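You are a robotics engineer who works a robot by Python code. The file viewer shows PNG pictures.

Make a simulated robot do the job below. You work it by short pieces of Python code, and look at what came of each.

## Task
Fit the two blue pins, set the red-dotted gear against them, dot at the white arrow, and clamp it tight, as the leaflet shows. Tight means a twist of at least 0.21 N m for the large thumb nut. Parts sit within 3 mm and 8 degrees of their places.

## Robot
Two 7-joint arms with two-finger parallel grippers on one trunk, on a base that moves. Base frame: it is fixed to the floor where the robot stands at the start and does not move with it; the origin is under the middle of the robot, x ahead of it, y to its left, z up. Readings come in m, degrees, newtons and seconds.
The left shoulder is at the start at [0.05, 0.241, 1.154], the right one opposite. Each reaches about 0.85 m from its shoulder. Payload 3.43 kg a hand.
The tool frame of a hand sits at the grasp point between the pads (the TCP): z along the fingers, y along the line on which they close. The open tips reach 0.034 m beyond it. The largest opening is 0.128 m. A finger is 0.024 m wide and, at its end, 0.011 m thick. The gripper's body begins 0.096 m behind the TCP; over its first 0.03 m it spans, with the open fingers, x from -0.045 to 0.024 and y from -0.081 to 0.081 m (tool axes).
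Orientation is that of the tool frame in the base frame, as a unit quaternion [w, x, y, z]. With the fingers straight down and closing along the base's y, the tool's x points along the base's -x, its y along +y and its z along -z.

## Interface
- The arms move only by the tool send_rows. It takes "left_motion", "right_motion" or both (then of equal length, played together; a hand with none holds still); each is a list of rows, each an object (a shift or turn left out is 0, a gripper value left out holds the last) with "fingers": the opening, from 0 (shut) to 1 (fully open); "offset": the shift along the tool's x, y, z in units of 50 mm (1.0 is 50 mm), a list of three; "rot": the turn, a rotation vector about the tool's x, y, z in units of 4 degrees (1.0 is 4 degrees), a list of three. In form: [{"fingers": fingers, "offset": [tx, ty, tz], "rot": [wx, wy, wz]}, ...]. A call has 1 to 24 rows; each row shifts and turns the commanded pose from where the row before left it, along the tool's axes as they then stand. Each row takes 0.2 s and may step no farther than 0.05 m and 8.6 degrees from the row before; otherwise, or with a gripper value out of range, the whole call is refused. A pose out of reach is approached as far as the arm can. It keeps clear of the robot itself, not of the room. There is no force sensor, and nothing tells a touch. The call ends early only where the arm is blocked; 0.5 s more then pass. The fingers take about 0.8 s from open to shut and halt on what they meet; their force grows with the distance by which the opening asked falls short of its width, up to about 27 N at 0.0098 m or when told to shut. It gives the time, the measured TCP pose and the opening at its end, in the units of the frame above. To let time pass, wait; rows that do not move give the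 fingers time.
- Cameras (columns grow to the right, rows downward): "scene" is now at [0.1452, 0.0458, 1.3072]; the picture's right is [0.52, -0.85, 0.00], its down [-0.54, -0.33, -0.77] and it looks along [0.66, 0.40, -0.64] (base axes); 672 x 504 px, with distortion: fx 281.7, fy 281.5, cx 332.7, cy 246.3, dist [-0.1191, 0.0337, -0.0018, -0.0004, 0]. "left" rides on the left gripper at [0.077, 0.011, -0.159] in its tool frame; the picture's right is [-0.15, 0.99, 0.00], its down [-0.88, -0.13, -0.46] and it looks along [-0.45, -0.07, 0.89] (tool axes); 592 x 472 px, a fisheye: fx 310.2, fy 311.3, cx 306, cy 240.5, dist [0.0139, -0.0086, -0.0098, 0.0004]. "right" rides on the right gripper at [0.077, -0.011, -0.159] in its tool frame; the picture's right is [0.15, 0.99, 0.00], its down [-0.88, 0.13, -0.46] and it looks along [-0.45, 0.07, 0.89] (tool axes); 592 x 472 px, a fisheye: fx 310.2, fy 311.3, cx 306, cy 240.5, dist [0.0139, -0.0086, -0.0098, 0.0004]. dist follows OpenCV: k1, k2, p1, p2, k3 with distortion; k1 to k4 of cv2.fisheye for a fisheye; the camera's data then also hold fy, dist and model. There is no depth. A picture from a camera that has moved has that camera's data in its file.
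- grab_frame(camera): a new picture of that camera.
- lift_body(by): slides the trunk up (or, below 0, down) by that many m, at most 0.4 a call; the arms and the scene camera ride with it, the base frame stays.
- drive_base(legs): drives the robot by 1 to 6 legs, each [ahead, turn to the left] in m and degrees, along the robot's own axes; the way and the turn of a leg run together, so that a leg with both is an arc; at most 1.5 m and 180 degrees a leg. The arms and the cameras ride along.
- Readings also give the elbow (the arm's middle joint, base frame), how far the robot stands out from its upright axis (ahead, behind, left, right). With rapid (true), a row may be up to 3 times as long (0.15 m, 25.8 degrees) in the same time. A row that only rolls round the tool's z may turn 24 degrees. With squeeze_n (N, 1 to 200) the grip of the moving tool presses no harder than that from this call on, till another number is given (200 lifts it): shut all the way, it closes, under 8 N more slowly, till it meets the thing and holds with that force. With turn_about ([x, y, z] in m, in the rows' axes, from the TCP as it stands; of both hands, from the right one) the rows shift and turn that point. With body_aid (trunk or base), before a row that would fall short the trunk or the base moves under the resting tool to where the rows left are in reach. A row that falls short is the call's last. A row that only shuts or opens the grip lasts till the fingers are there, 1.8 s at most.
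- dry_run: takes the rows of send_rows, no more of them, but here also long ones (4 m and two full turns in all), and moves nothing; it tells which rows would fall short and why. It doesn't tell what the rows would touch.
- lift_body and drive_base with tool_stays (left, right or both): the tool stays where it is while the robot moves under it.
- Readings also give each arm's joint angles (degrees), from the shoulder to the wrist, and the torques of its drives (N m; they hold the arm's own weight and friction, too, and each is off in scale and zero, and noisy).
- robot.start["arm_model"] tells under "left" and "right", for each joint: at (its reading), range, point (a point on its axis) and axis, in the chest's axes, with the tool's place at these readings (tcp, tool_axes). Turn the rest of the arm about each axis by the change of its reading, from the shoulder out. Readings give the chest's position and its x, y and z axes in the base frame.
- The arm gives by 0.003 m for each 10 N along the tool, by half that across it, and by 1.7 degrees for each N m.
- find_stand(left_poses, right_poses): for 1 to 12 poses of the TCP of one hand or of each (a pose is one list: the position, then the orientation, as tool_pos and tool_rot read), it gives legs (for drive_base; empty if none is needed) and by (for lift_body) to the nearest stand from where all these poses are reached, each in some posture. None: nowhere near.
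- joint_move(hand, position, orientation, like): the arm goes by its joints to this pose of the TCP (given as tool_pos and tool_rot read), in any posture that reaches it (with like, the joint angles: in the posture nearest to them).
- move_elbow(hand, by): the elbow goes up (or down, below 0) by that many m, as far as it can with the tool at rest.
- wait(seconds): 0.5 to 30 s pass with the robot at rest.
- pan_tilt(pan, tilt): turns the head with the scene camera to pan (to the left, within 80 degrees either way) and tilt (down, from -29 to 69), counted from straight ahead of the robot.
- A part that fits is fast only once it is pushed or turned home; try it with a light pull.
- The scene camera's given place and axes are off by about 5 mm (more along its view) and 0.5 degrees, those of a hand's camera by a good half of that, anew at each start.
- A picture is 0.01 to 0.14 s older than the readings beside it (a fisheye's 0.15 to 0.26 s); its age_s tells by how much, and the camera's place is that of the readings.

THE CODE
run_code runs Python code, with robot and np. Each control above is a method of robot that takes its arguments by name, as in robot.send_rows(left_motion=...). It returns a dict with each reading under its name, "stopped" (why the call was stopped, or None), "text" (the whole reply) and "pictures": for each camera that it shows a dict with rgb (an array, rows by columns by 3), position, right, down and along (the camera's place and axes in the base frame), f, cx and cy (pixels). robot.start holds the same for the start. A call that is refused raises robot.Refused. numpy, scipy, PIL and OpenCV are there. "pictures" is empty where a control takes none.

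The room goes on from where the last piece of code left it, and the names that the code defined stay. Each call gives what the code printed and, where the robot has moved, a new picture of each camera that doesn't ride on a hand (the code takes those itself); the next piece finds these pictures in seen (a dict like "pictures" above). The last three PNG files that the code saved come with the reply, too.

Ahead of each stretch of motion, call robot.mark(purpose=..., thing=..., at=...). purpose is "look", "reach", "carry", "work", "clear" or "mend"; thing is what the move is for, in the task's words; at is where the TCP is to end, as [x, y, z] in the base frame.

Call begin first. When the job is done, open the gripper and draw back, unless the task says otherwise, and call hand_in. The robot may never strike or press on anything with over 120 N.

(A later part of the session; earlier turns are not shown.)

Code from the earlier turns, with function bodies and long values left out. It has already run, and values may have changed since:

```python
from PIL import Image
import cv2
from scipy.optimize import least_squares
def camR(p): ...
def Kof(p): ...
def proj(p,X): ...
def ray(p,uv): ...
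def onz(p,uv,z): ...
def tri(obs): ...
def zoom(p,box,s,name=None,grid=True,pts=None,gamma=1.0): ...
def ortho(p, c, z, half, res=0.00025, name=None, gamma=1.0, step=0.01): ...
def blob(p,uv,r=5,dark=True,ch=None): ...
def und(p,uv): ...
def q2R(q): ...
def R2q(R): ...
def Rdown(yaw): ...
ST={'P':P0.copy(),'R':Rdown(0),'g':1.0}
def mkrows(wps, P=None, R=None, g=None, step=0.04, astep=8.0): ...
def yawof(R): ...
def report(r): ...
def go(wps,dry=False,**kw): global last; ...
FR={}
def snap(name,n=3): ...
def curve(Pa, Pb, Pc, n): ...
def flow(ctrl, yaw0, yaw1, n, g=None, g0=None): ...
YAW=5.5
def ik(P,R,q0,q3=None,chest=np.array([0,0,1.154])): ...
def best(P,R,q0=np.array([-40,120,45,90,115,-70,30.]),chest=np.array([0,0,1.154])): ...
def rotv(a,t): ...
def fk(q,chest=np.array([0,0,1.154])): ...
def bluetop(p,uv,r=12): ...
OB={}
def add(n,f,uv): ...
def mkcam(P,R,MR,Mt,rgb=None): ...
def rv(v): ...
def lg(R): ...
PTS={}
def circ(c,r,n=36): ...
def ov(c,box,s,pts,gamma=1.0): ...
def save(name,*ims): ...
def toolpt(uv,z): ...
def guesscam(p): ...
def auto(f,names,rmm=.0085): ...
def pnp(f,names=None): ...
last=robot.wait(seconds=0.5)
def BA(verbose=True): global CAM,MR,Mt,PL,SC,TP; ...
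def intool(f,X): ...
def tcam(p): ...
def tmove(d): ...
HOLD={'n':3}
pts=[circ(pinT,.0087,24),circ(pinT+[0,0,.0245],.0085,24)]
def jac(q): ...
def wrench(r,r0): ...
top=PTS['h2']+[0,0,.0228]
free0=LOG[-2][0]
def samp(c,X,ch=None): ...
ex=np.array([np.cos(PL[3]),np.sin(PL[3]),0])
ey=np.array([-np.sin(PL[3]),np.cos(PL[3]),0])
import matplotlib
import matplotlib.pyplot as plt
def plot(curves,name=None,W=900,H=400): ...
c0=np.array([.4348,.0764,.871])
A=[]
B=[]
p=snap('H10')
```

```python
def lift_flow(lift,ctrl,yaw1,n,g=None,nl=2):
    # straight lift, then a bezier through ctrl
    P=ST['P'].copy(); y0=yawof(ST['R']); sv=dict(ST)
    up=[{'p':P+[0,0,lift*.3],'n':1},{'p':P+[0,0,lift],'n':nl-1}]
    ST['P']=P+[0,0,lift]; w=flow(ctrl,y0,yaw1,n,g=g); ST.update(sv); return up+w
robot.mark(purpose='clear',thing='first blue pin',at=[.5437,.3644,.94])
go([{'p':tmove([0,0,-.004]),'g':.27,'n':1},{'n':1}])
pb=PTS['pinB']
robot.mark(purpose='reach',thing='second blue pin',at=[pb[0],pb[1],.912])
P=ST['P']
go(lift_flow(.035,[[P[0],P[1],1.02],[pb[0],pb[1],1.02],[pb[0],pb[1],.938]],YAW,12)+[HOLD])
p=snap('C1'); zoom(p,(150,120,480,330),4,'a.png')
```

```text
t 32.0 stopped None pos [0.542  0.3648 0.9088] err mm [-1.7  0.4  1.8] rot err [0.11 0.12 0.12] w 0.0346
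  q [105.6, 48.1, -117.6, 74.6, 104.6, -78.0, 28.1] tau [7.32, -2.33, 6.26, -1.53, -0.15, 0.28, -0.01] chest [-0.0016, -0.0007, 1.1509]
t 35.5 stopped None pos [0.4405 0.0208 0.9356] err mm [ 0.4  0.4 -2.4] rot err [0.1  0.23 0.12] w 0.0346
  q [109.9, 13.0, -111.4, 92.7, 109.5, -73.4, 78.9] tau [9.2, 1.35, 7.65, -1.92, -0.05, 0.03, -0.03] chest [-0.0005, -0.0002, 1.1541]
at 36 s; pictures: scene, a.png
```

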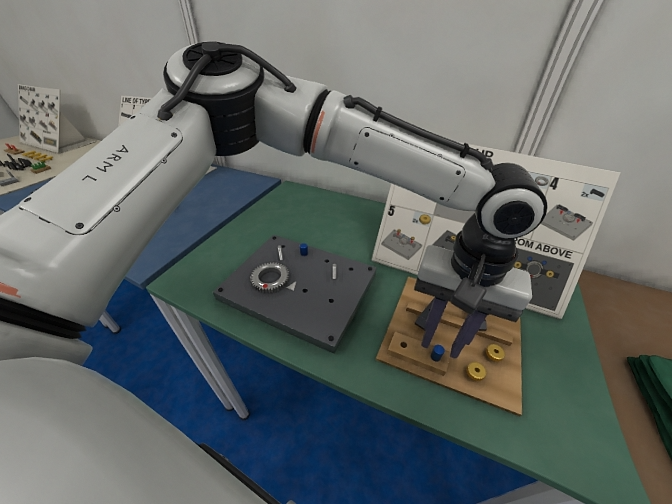

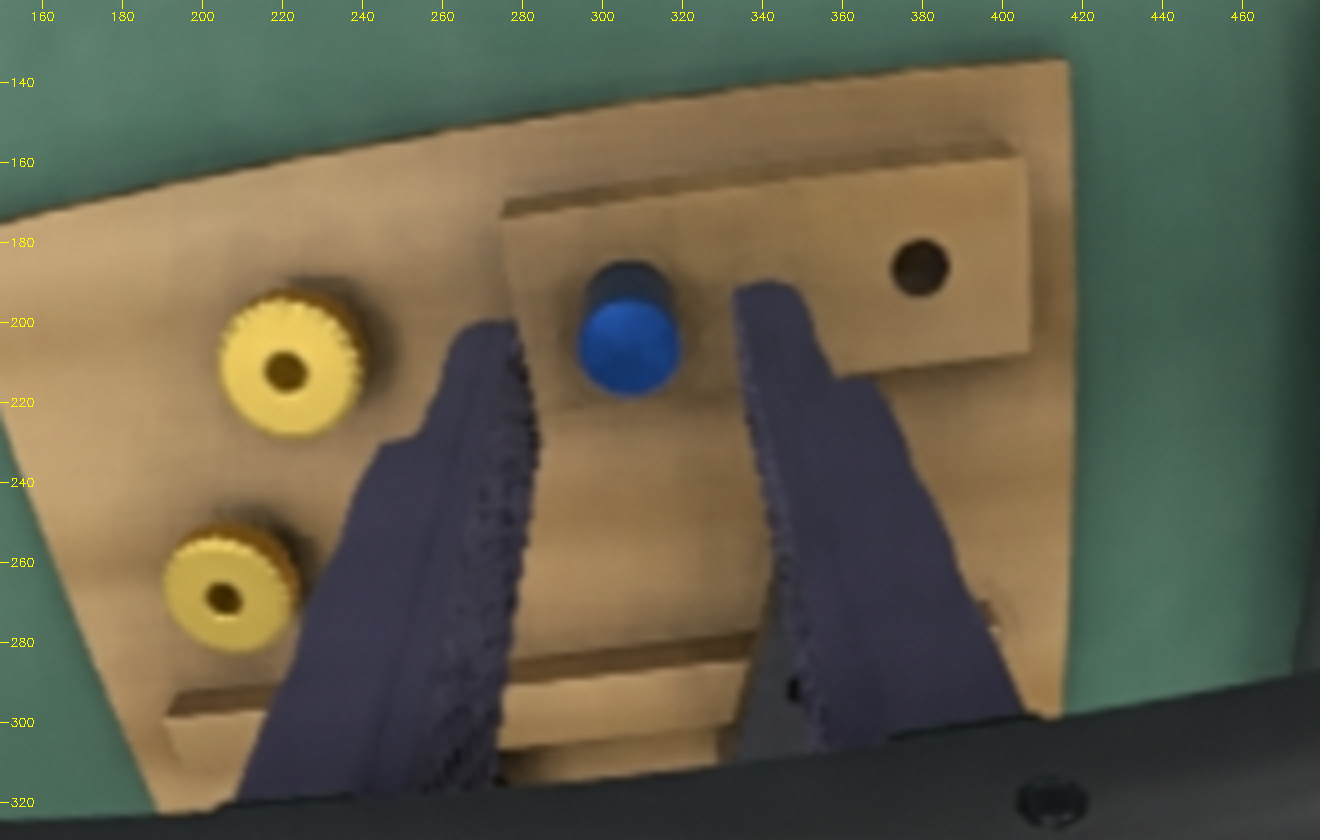

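```python
add('pinB','C1',bluetop(p,(307,206),17));add('nutA','C1',blob(p,(221,212.3),8));add('nutB','C1',blob(p,(205.5,269),7));auto('C1',['cNR','n4'])
pnp('C1'); d=intool('C1',PTS['pinB']+[0,0,.0005]); print(d)
go([{'p':tmove([d[0],d[1],d[2]-.018]),'n':3},{'n':1}])
go([{'g':0,'n':1}]);go([{'n':2}])
p=snap('C2')
add('nutA','C2',blob(p,proj(guesscam(p),PTS['nutA']),8));add('nutB','C2',blob(p,proj(guesscam(p),PTS['nutB']),7));auto('C2',['cNR','n4'])
pnp('C2');print(intool('C2',PTS['pinB']+[0,0,.0005]))
save('a.png',ov(tcam(p),(270,175,345,245),10,pts,.7),zoom(p,(150,150,330,330),4,pts=[OB[n]['C2'] for n in('nutA','nutB')]))
```

```text
C1 {'cNR': [-0.4, -0.8], 'n4': [-0.3, -0.6]}
C1 pnp P [0.4411 0.0209 0.935 ] vs cmd [ 1.   0.5 -3. ] rot [0.35 0.17 0.17] rms 0.10
[ 0.00093181 -0.00067744  0.04163084]
t 36.6 stopped None pos [0.4374 0.0174 0.9157] err mm [-1.9 -2.2  1.3] rot err [0.1  0.23 0.12] w 0.0346
  q [107.8, 12.5, -112.5, 93.3, 107.5, -71.4, 80.1] tau [8.36, 0.88, 7.4, -1.94, -0.12, 0.08, -0.01] chest [-0.0006, -0.0002, 1.1541]
t 37.4 stopped None pos [0.4374 0.0176 0.9156] err mm [-1.9 -2.   1.2] rot err [0.1  0.23 0.12] w 0.0168
  q [107.8, 12.5, -112.5, 93.3, 107.4, -71.5, 80.1] tau [8.64, 0.45, 7.78, -2.08, -0.06, 0.04, -0.02] chest [-0.0005, -0.0002, 1.1541]
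t 37.9 stopped None pos [0.4374 0.0176 0.9156] err mm [-1.9 -2.   1.2] rot err [0.1  0.23 0.12] w 0.0168
  q [107.8, 12.5, -112.5, 93.2, 107.5, -71.5, 80.1] tau [8.75, 0.22, 7.76, -1.98, -0.08, 0.13, 0.0] chest [-0.0005, -0.0002, 1.1541]
C2 {'cNR': [-1.4, -1.3], 'n4': [-1.0, -0.6]}
C2 pnp P [0.4383 0.0198 0.9146] vs cmd [-1.   0.1  0.2] rot [0.22 0.22 0.12] rms 0.05
[-0.00194405  0.0003586   0.02115912]
at 38 s; pictures: scene, a.png
```

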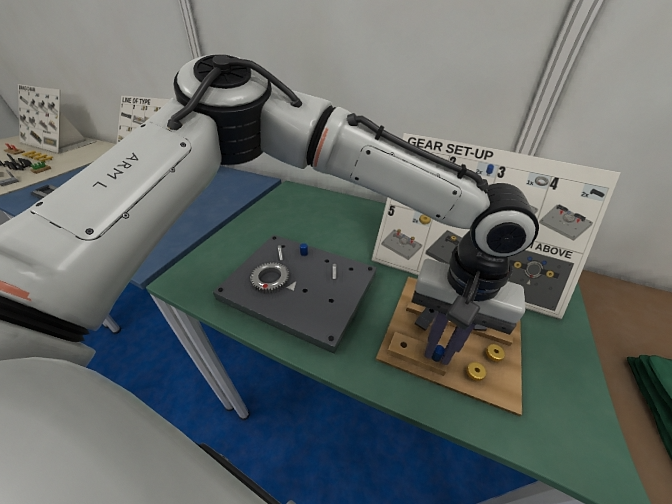

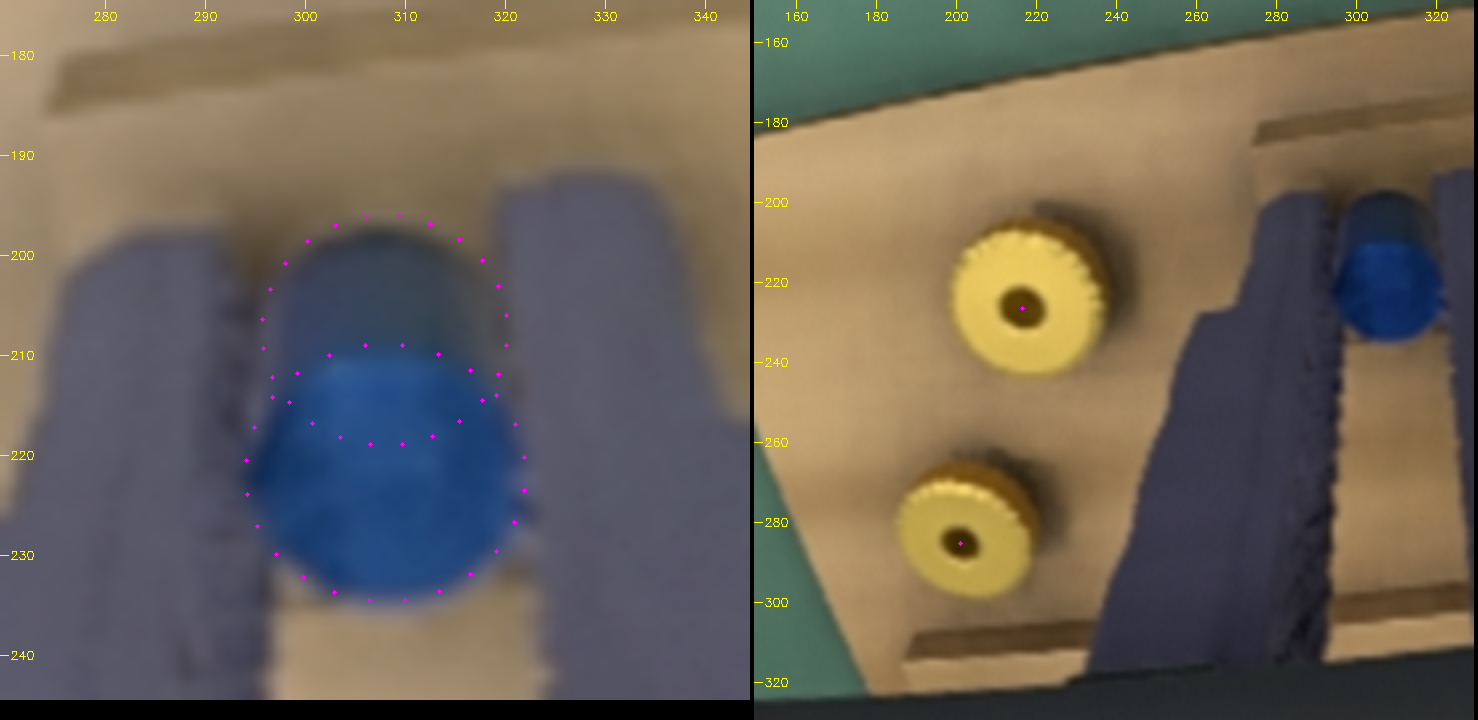

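```python
pinT=np.array([-.0021,0,.0211]); h=PTS['h3']; t_=h-ST['R']@pinT*[1,1,0]
robot.mark(purpose='carry',thing='second blue pin',at=[t_[0],t_[1],.915])
P=ST['P']
w=lift_flow(.028,[[P[0],P[1],1.03],[t_[0],t_[1],1.04],[t_[0],t_[1],.948]],YAW,11)+[{'p':[t_[0],t_[1],.939],'n':2},HOLD]
go(w)
p=snap('D1'); zoom(p,(130,50,520,300),3,'b.png')
auto('D1',['h1','h4','n3','n4','cFL']); pnp('D1'); print(intool('D1',h)-pinT)
pts=[circ(pinT,.0087,24),circ(pinT+[0,0,.0245],.0085,24)]
save('a.png',ov(tcam(p),(270,175,345,245),10,pts,.7),ov(CAM['D1'],(270,175,345,245),10,[circ(h,.0052,24)],.7))
```

```text
t 41.6 stopped None pos [0.5467 0.3049 0.937 ] err mm [-0.5  0.2 -2. ] rot err [0.1  0.23 0.12] w 0.0168
  q [107.8, 42.5, -115.6, 77.1, 105.9, -80.4, 36.0] tau [9.6, -2.19, 7.71, -1.82, -0.05, -0.08, -0.03] chest [-0.0006, 0.001, 1.1534]
D1 {'h1': [0.7, 0.2], 'h4': [0.8, 0.3], 'n3': [0.7, 0.2], 'n4': [0.8, 0.2], 'cFL': [0.5, 0.1]}
D1 pnp P [0.5465 0.3043 0.937 ] vs cmd [-0.7 -0.4 -2. ] rot [0.1  0.26 0.08] rms 0.05
[-0.00098229  0.00017327  0.04496372]
at 42 s; pictures: scene, b.png, a.png
```

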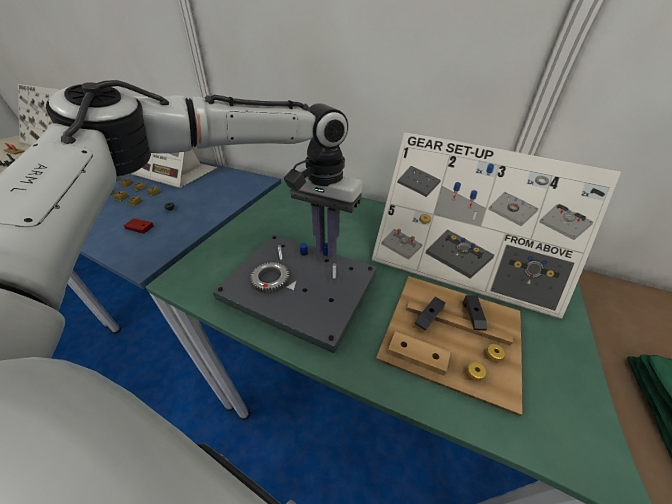

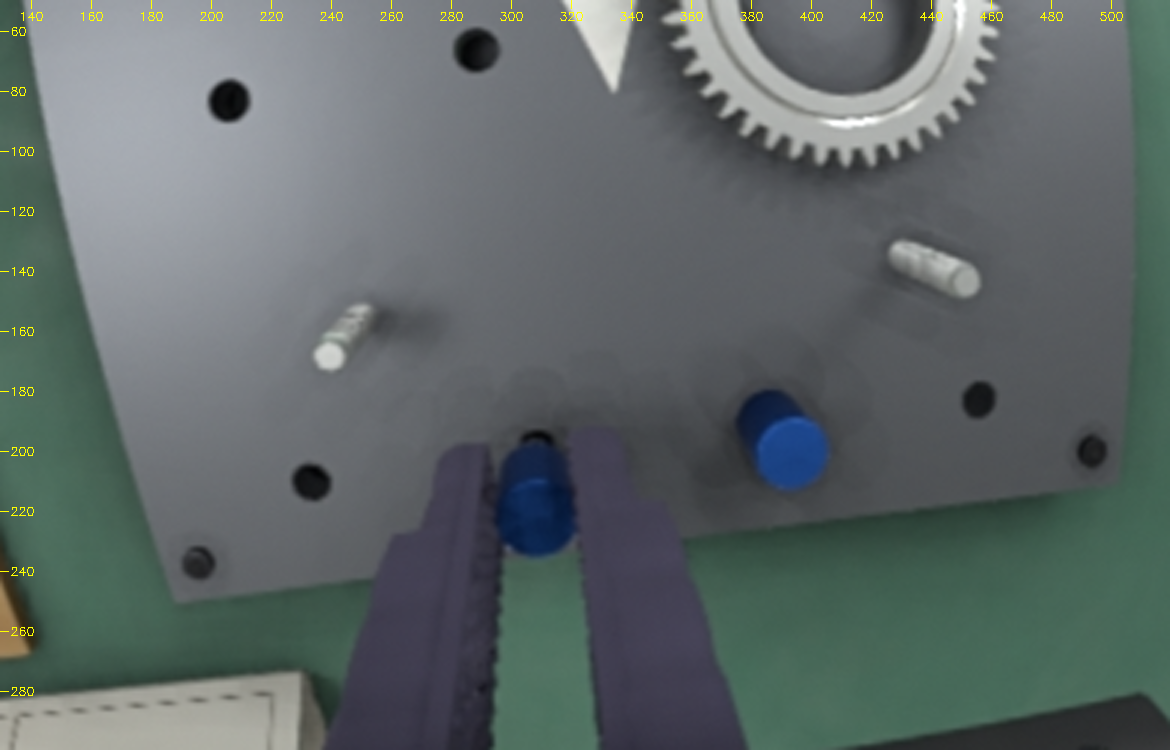

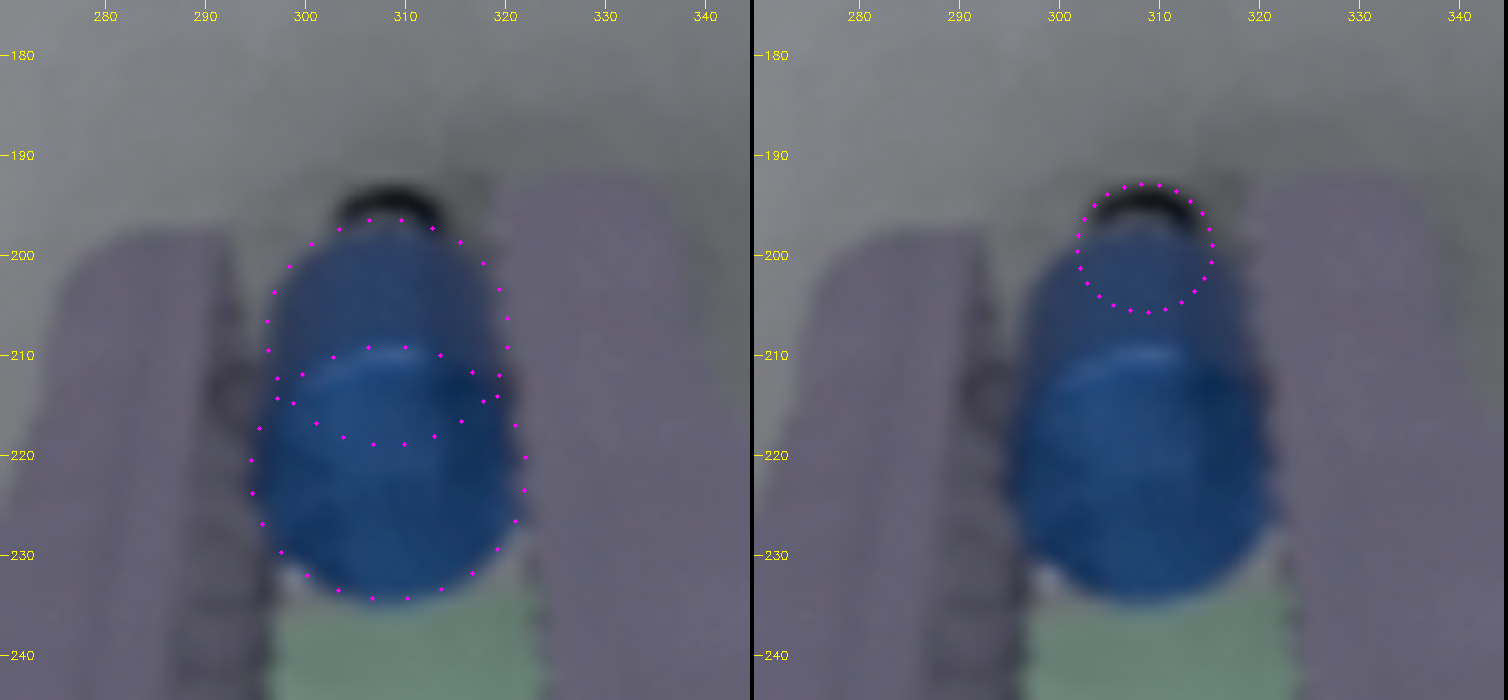

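```python
pinT=np.array([-.0024,0,.0211]); freeD=last
robot.mark(purpose='work',thing='second blue pin',at=[t_[0],t_[1],.915])
go([{'p':tmove([-.0005,.0001,.005]),'n':2},{'p':tmove([-.0005,.0001,.016]),'n':3},HOLD])
print(wrench(last,freeD))
p=snap('D2'); auto('D2',['h1','h4','n3','n4','cFL']); pnp('D2'); print(intool('D2',h)-pinT)
pts=[circ(pinT,.0087,24),circ(pinT+[0,0,.0245],.0085,24)]
save('a.png',ov(tcam(p),(270,175,345,245),10,pts,.7))
```

```text
t 43.3 stopped None pos [0.5472 0.3046 0.9206] err mm [-0.5 -0.2 -2.4] rot err [0.1  0.23 0.12] w 0.0168
  q [106.0, 42.6, -115.7, 77.2, 105.0, -78.8, 36.2] tau [9.71, -1.35, 7.89, -1.75, -0.04, -0.01, -0.02] chest [-0.0006, 0.001, 1.1534]
[ 0.2 -0.2  0.2]
D2 {'h1': [-0.2, 0.2], 'h4': [0.6, 0.1], 'n3': [0.3, 0.7], 'n4': [0.7, 0.6], 'cFL': [-0.4, 0.2]}
D2 pnp P [0.5468 0.3045 0.9214] vs cmd [-0.9 -0.3 -1.6] rot [0.03 0.21 0.1 ] rms 0.05
[-3.11975166e-04  8.16524578e-05  2.94046418e-02]
at 43 s; pictures: scene, a.png
```

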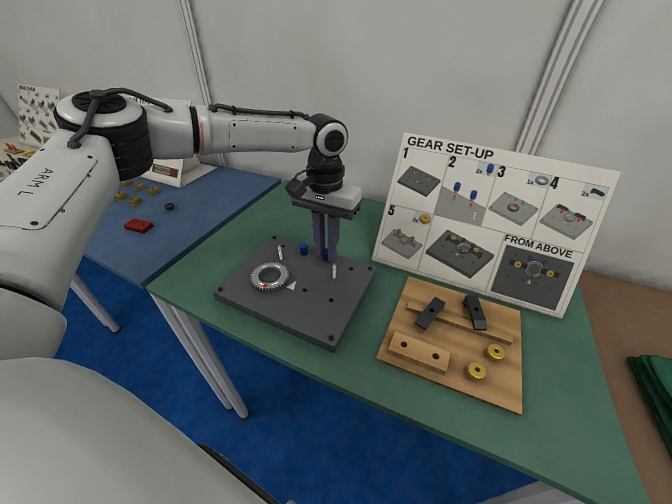

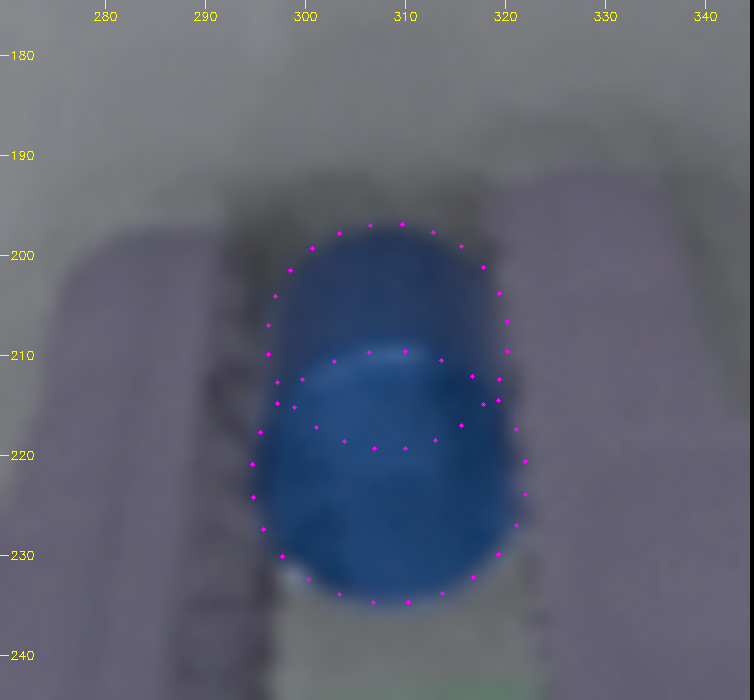

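```python
go([{'p':tmove([-.0002,0,.008]),'n':2},{'p':tmove([-.0002,0,.017]),'n':3},HOLD])
print(wrench(last,freeD))
p=snap('D3');p['contact']=True; auto('D3',['h1','h4','n3','n4','cFL']); pnp('D3'); print(intool('D3',h)-pinT)
save('a.png',ov(tcam(p),(270,175,345,245),10,pts,.7))
```

```text
t 45.0 stopped None pos [0.5472 0.305  0.9135] err mm [-0.7  0.2  7.5] rot err [0.11 0.01 0.12] w 0.0168
  q [105.0, 42.5, -115.5, 76.8, 104.5, -78.1, 36.0] tau [5.05, -1.8, 3.39, -1.1, -0.17, 0.58, -0.04] chest [-0.0001, -0.0007, 1.1522]
[  2.6  -0.6 -14.9]
D3 {'h1': [-0.6, -1.0], 'h4': [0.7, -1.1], 'n3': [0.4, -0.0], 'n4': [1.2, -0.2], 'cFL': [-0.8, -1.0]}
D3 pnp P [0.5475 0.3048 0.915 ] vs cmd [-0.4 -0.   9. ] rot [0.1  0.11 0.09] rms 0.03
[ 0.00051767 -0.00020532  0.02301138]
at 45 s; pictures: scene, a.png
```

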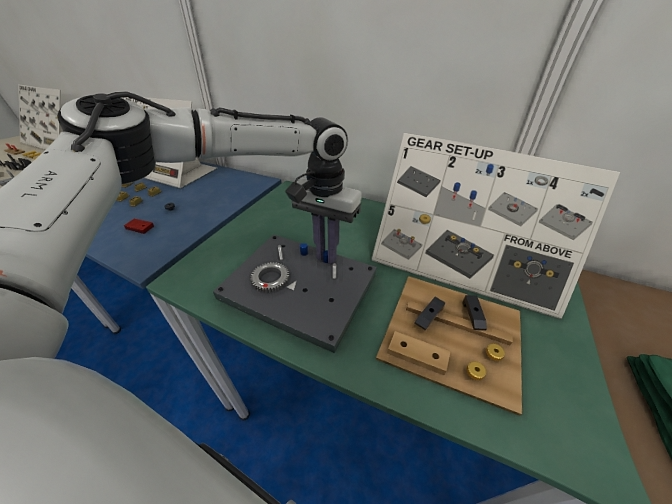

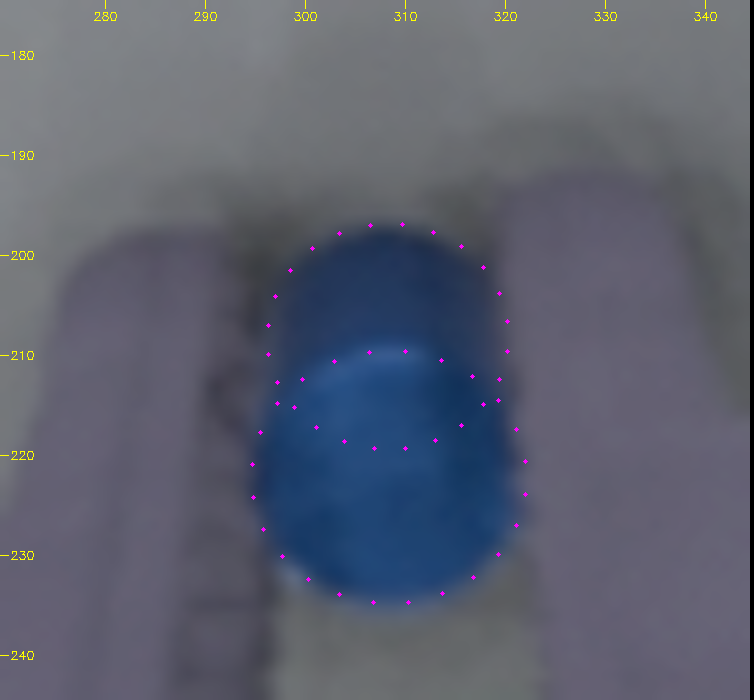

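```python
def redblob(p,uv,r=10):
    u0,v0=map(int,np.round(uv)); a=p['rgb'][v0-r:v0+r+1,u0-r:u0+r+1].astype(float)
    d=a[...,0]-(a[...,1]+a[...,2])/2; w=np.clip((d-.3*d.max())/(.4*d.max()),0,1)
    Y,X=np.mgrid[v0-r:v0+r+1,u0-r:u0+r+1]; return np.array([(w*X).sum()/w.sum(),(w*Y).sum()/w.sum()])
o=[(CAM[f],redblob(CAM[f],proj(CAM[f],[.409,.365,.883]),8)) for f in('L0','A1','B1')]
dot,e=tri(o);print('dot',dot,e)
def fitcirc(c,c0,r0,sign,span=.003,angs=None,ch=None):
    # edge points of a level circle; sign +1: brighter outside
    c0=np.array(c0,float)
    for it in range(2):
        th=np.radians(np.arange(0,360,6) if angs is None else angs); rs=r0+np.linspace(-span,span,61)
        X=c0+rs[None,:,None]*np.stack([np.cos(th),np.sin(th),0*th],-1)[:,None,:]
        g=np.gradient(cv2.GaussianBlur(samp(c,X),(9,1),0),axis=1)*sign
        k=g[:,2:-2].argmax(1)+2; E=X[np.arange(len(th)),k][:,:2]; wt=g[np.arange(len(th)),k]; ok=wt>0.3*np.median(wt)
        s=least_squares(lambda x:(np.linalg.norm(E[ok]-x[:2],axis=1)-x[2])*1000,[c0[0],c0[1],r0],loss='cauchy',f_scale=.2,x_scale=1e-3)
        c0[:2]=s.x[:2];r0=s.x[2]
    return c0.round(5),round(r0,5),np.round(np.median(np.abs(s.fun)),2)
for f in('L0','A1','B1','H2','D1'):
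    print(f,fitcirc(CAM[f],[.438,.377,.8829],.0235,1,angs=None if f[0] in 'LAB' else np.arange(-100,100,4)))
for f,uvs in(('H2',None),('D1',None),('H4',None),('D3',None)):
    for k,c0 in(('sL',[.4996,.3989,.911]),('sR',[.5124,.2635,.911])):
        print(f,k,fitcirc(CAM[f],c0,.0035,-1,.002,angs=np.arange(0,360,10)))
save('a.png',ortho(CAM['L0'],(.438,.365),.8829,(.05,.06),.0002),ortho(CAM['H2'],(.438,.365),.8829,(.05,.06),.0002))
save('b.png',*[ortho(CAM[f],c0,.911,.012,.00008,step=.005) for f in('H2','D3') for c0 in([.4996,.3989],[.5124,.2635])])
save('c.png',ortho(CAM['H2'],(.49,.33),PL[2],(.075,.11),.0002))
```

```text
dot [0.40946235 0.36482888 0.8829846 ] [array([-0.,  0.]), array([-0. , -0.1]), array([0., 0.])]
L0 (array([0.43756, 0.37766, 0.8829 ]), np.float64(0.02332), np.float64(0.35))
A1 (array([0.43768, 0.37738, 0.8829 ]), np.float64(0.02361), np.float64(0.23))
B1 (array([0.43761, 0.37751, 0.8829 ]), np.float64(0.02363), np.float64(0.25))
H2 (array([0.43756, 0.3777 , 0.8829 ]), np.float64(0.02382), np.float64(0.1))
D1 (array([0.43753, 0.3776 , 0.8829 ]), np.float64(0.02381), np.float64(0.08))
H2 sL (array([0.50021, 0.39866, 0.911  ]), np.float64(0.00296), np.float64(0.07))
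H2 sR (array([0.51243, 0.26433, 0.911  ]), np.float64(0.00295), np.float64(0.07))
D1 sL (array([0.49989, 0.39796, 0.911  ]), np.float64(0.00306), np.float64(0.15))
D1 sR (array([0.51243, 0.26376, 0.911  ]), np.float64(0.00293), np.float64(0.09))
H4 sL (array([0.49991, 0.3986 , 0.911  ]), np.float64(0.00301), np.float64(0.11))
H4 sR (array([0.51243, 0.26455, 0.911  ]), np.float64(0.00305), np.float64(0.06))
D3 sL (array([0.4999 , 0.39794, 0.911  ]), np.float64(0.00302), np.float64(0.11))
D3 sR (array([0.51252, 0.26384, 0.911  ]), np.float64(0.003), np.float64(0.08))
at 45 s; pictures: a.png, b.png, c.png
```

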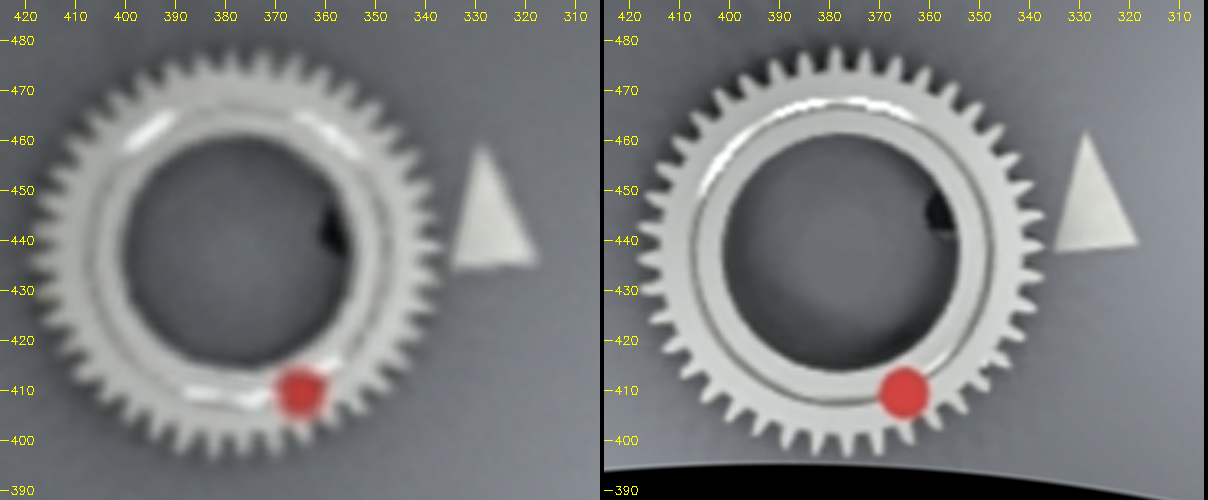

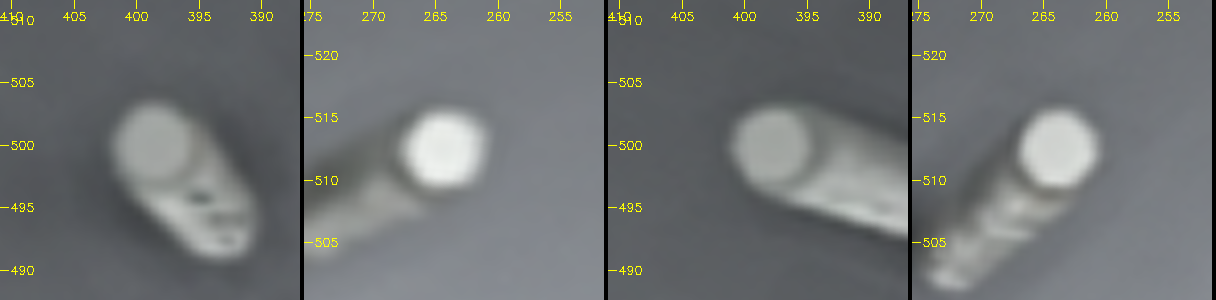

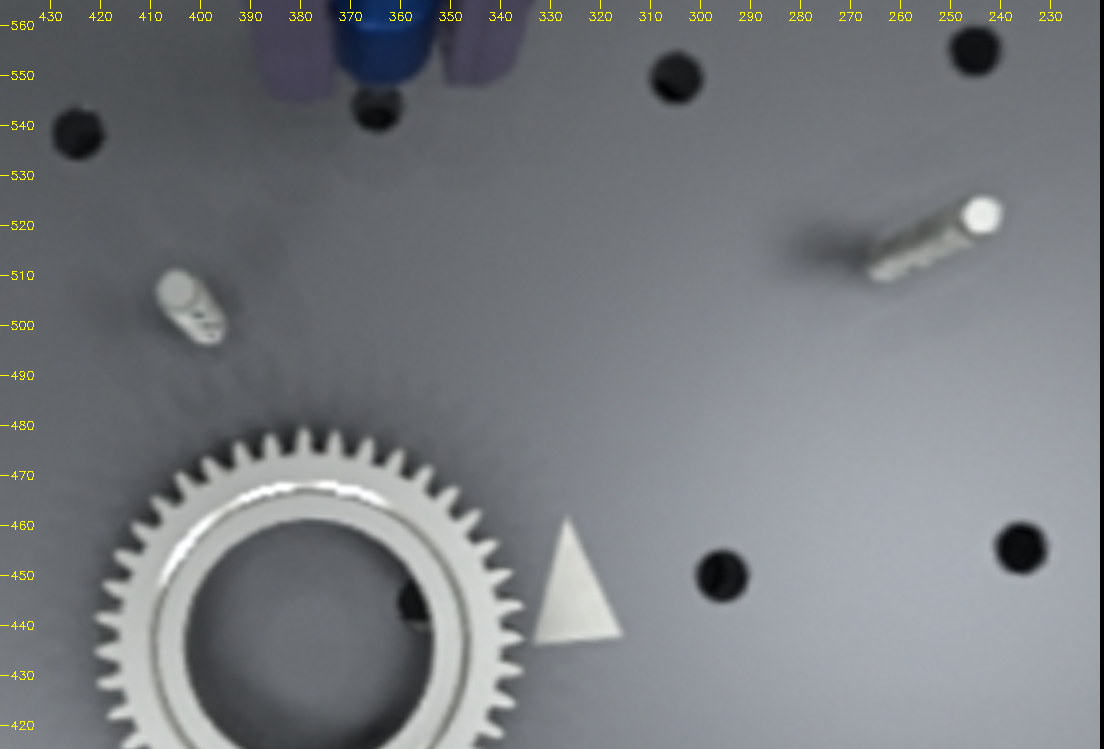

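```python
for k,c0 in(('sL',[.4996,.3989,.911]),('sR',[.5124,.2635,.911])):
    o=[]
    for f in('H2','D1','H4','D3'):
        cc,_,_=fitcirc(CAM[f],c0,.0035,-1,.002,angs=np.arange(0,360,10)); o.append((CAM[f],proj(CAM[f],cc)))
    X,e=tri(o);print(k,X.round(4),np.array(e).tolist());PTS[k]=X
G0=np.array([.4376,.3776,.8829])
robot.mark(purpose='clear',thing='second blue pin',at=[.547,.305,.95])
go([{'p':tmove([0,0,-.007]),'g':.27,'n':1},{'n':1}])
robot.mark(purpose='reach',thing='red-dotted gear',at=[G0[0],G0[1],.908])
P=ST['P']
w=lift_flow(.04,[[P[0],P[1],.985],[G0[0],G0[1],.995],[G0[0],G0[1],.94]],YAW,7,g=.78)
print(np.round([x['p'] for x in w],3))
go(w+[{'p':[G0[0],G0[1],.928],'n':2},HOLD])
p=snap('G1'); zoom(p,(80,40,540,330),3,'a.png')
```

```text
sL [0.5003 0.3989 0.9091] [[-0.0, -0.3], [0.1, 0.2], [-0.0, 0.0], [-0.1, 0.1]]
sR [0.513  0.2633 0.909 ] [[0.0, 0.1], [0.0, 0.1], [-0.0, -0.0], [-0.0, -0.1]]
t 45.9 stopped None pos [0.5476 0.306  0.9137] err mm [-0.3  1.2  0.7] rot err [0.11 0.01 0.12] w 0.0347
  q [105.0, 42.8, -115.4, 77.2, 104.3, -78.0, 36.2] tau [9.3, -1.82, 7.58, -1.76, -0.11, 0.07, -0.04] chest [-0.0008, -0.0001, 1.1534]
[[0.548 0.305 0.925]
 [0.548 0.305 0.953]
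 [0.54  0.31  0.966]
 [0.523 0.321 0.975]
 [0.501 0.336 0.979]
 [0.477 0.351 0.978]
 [0.456 0.366 0.97 ]
 [0.441 0.375 0.956]
 [0.438 0.378 0.94 ]]
t 48.8 stopped None pos [0.4372 0.3782 0.9287] err mm [-0.4  0.6  0.7] rot err [ 0.02 -0.34  0.23] w 0.0999
  q [114.5, 68.1, -118.3, 103.3, 97.4, -82.5, 38.2] tau [6.34, -3.78, 8.09, -1.27, -0.09, -0.03, -0.02] chest [-0.0008, -0.0001, 1.1537]
at 49 s; pictures: scene, a.png
```

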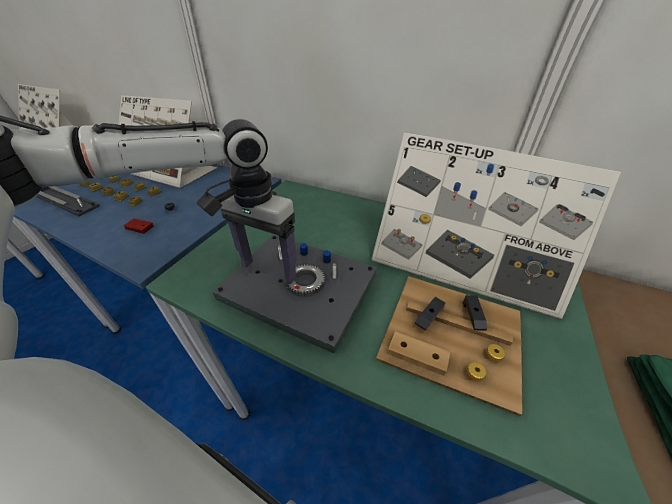

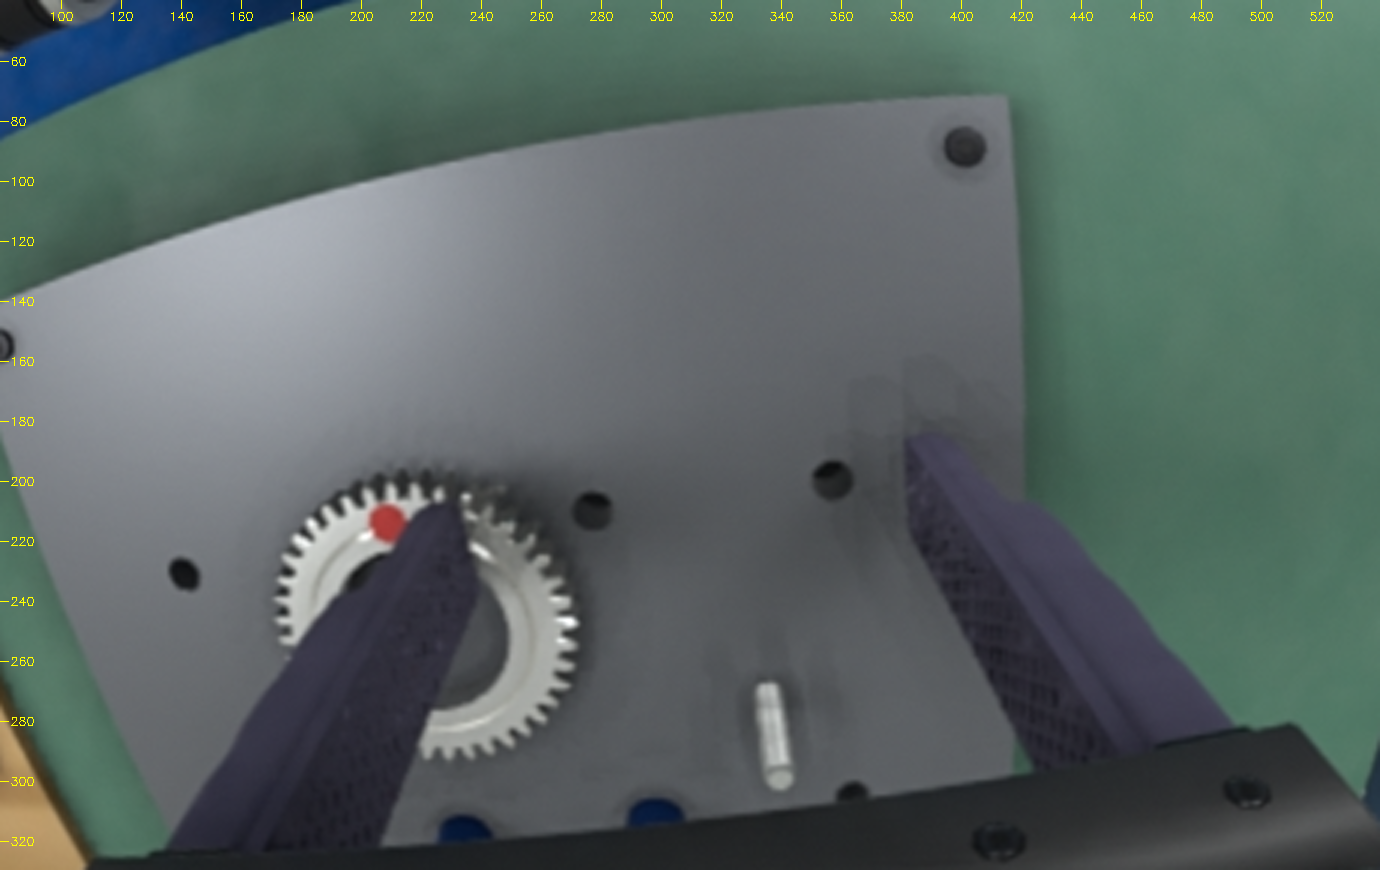

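```python
auto('G1',['n1','n2','n4','cNL','cNR']); pnp('G1')
c=CAM['G1']
d1=onz(c,redblob(c,(208.5,213.5),10),.8829); print('dot',d1)
Sn=robot.grab_frame(camera='scene')['pictures']['scene']; sc=dict(CAM['S'],rgb=Sn['rgb'])
save('a.png',ortho(c,(.475,.32),.8829,(.07,.07),.0002),ortho(sc,(.475,.32),.8829,(.07,.07),.0002))
zoom(sc,(240,225,370,320),9,'b.png')
q=robot.grab_frame(camera='left')['pictures']['left'];print(redblob(q,(208.5,213.5),10),redblob(c,(208.5,213.5),10))
print(last['text'])
```

```text
G1 {'n1': [0.0, 0.2], 'n2': [-1.6, 1.0], 'n4': [-0.3, 0.8], 'cNL': [-0.5, 0.2], 'cNR': [-1.0, 1.3]}
G1 pnp P [0.4366 0.3787 0.9281] vs cmd [-1.   1.1  0.1] rot [-0.   -0.67  0.08] rms 0.38
dot [0.43936446 0.30590039 0.8829    ]
[208.53746074 213.77817408] [208.54732171 213.78501231]
time: 48.8
left_tool_pos: [0.4372, 0.3782, 0.9287]
left_tool_rot: [0.003, -0.05, 0.999, 0.0]
left_gripper_width: 0.0999
left_joint angles: [114.5, 68.1, -118.3, 103.3, 97.4, -82.5, 38.2]
left_joint torques: [6.34, -3.78, 8.09, -1.27, -0.09, -0.03, -0.02]
left_elbow: [0.173, 0.5234, 1.1966]
right_tool_pos: [0.2982, -0.373, 1.1136]
right_tool_rot: [0.0, 0.0, 1.0, 0.0]
right_gripper_width: 0.1282
right_joint angles: [14.8, 123.0, 7.0, 119.5, -50.7, 92.7, -151.9]
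right_joint torques: [4.47, 11.59, 4.81, -4.66, 0.05, 0.06, 0.06]
right_elbow: [0.0259, -0.5003, 1.3229]
left joints allow a turn about the tool's z of: [210.0, -130.0]
trunk travel left (down, up): [-0.325, 0.076]
robot x, y, heading: [-0.0018, -0.0037, -0.0]
stands out: [0.483, 0.28, 0.59, 0.574]
chest position: [-0.0008, -0.0001, 1.1537]
chest axes: [[1.0, 0.0, 0.0], [0.0, 1.0, 0.0], [0.0, 0.0, 1.0]]
head pan, tilt: [31.3, 39.6]
at 49 s; pictures: a.png, b.png
```

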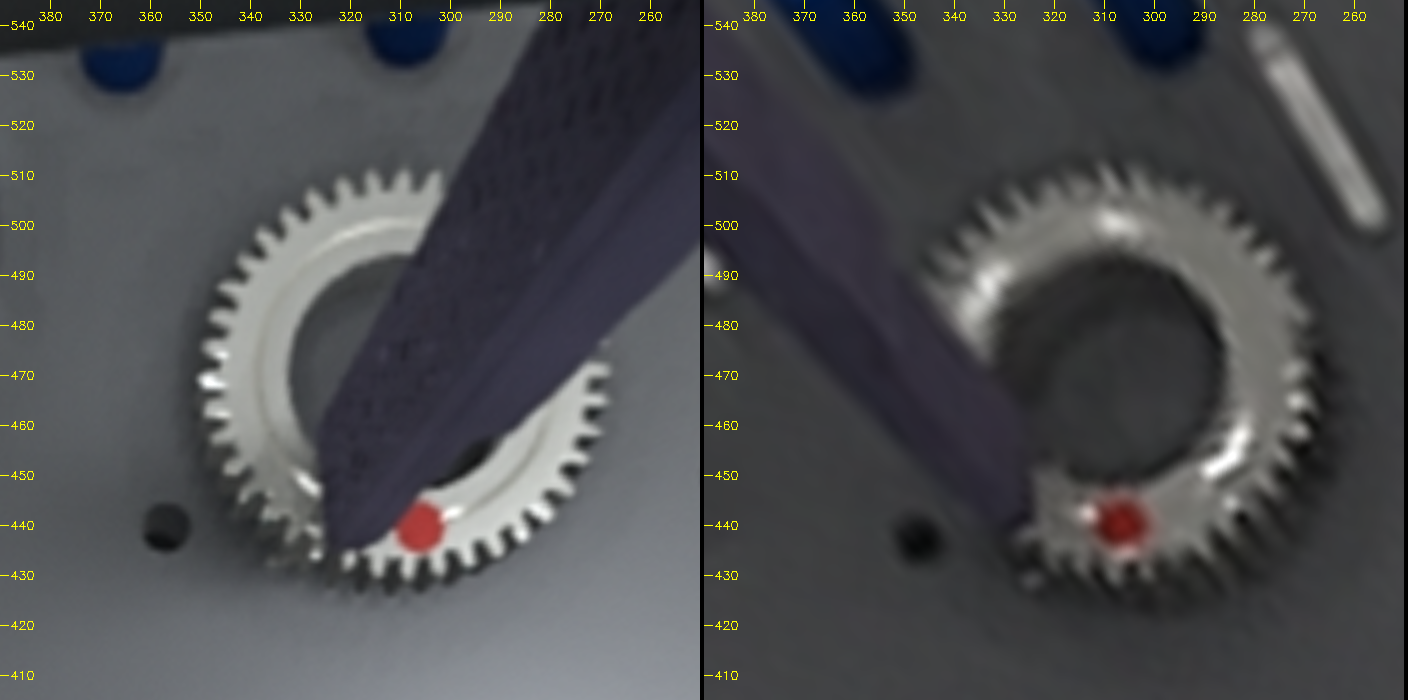

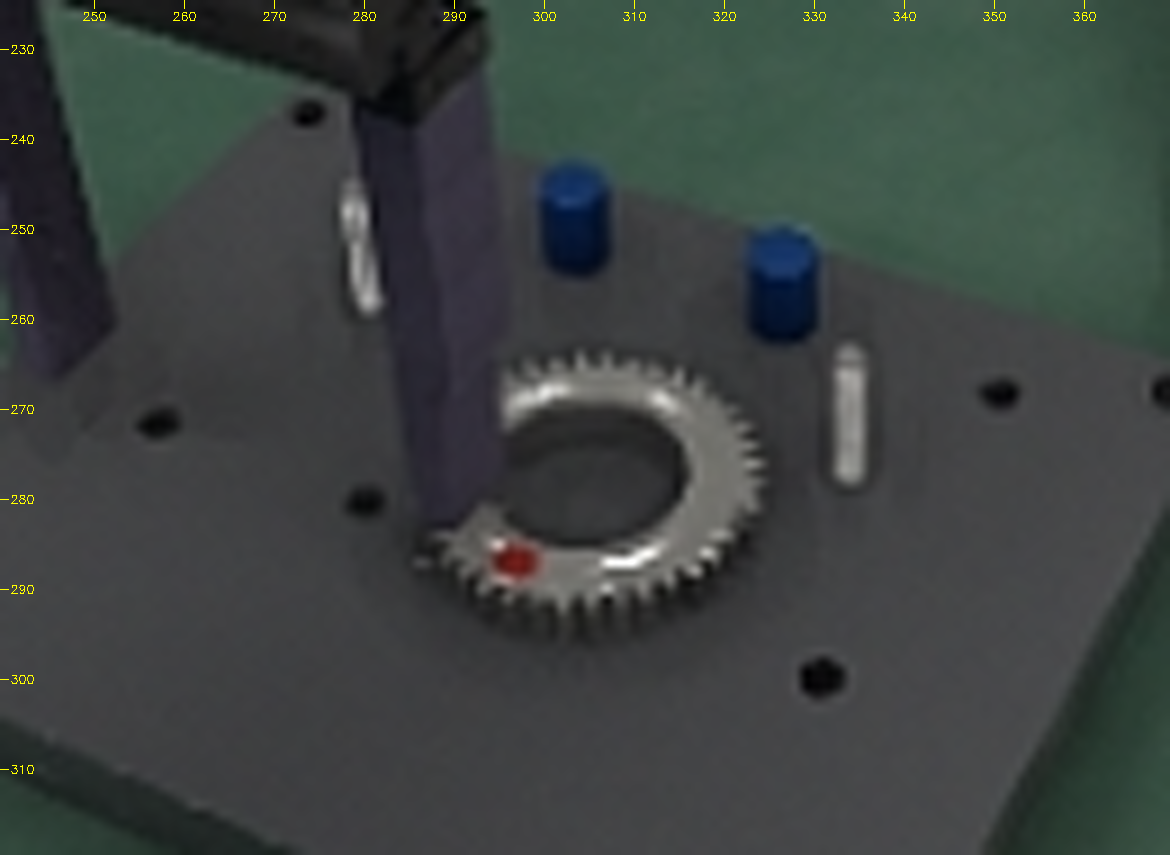

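```python
def holes(f,names,r=.005,it=2):
    p=FR[f]; c=guesscam(p)
    for k in range(it):
        out={}
        for n in names:
            uv=proj(c,PTS[n])
            if not(12<uv[0]<580 and 12<uv[1]<460): continue
            if n[0]=='c':
                rr=int(np.ceil(.0085/np.linalg.norm(PTS[n]-c['position'])*310)); b=blob(p,uv,rr); add(n,f,b); continue
            if k==0:
                rr=int(np.ceil(.0085/np.linalg.norm(PTS[n]-c['position'])*310)); c0=onz(c,blob(p,uv,rr),PTS[n][2])
            else: c0=onz(c,OB[n][f],PTS[n][2])
            cc,r1,e=fitcirc(c,c0,r,1,.0015,angs=np.arange(0,360,10)); add(n,f,proj(c,cc)); out[n]=(float(r1),float(e))
    print(out); return pnp(f)
holes('G1',['n1','n2','n4','cNL','cNR']); c=CAM['G1']
gc,_,_=fitcirc(c,[.4705,.3085,.8829],.0238,1,angs=np.r_[np.arange(-5,105,4),np.arange(185,225,4)]); d1=onz(c,redblob(c,(208.5,213.5),10),.8829)
print(gc,_,d1,np.degrees(np.arctan2(*(d1-gc)[1::-1]))%360)
robot.mark(purpose='reach',thing='red-dotted gear',at=[gc[0],gc[1],.908])
go(flow([[.445,.33,.94],[gc[0],gc[1],.94],[gc[0],gc[1],.924]],YAW,YAW,5,g=.76)+[HOLD])
p=snap('G2'); zoom(p,(80,40,540,330),3,'a.png')
```

```text
{'n1': (0.00511, 0.13), 'n2': (0.00509, 0.2), 'n4': (0.00502, 0.2)}
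G1 pnp P [0.4367 0.3786 0.928 ] vs cmd [-0.9  1.   0. ] rot [ 0.01 -0.57  0.1 ] rms 0.11
[0.47027 0.30866 0.8829 ] 0.13 [0.43931757 0.30589277 0.8829    ] 185.10881101964222
t 50.5 stopped None pos [0.4685 0.309  0.9225] err mm [-1.8  0.3 -1.5] rot err [-0.11 -0.01  0.12] w 0.0982
  q [110.2, 55.4, -116.6, 99.7, 99.8, -78.6, 46.4] tau [7.37, -2.66, 8.28, -1.24, -0.07, 0.1, -0.03] chest [0.0006, 0.0001, 1.1569]
at 51 s; pictures: scene, a.png
```

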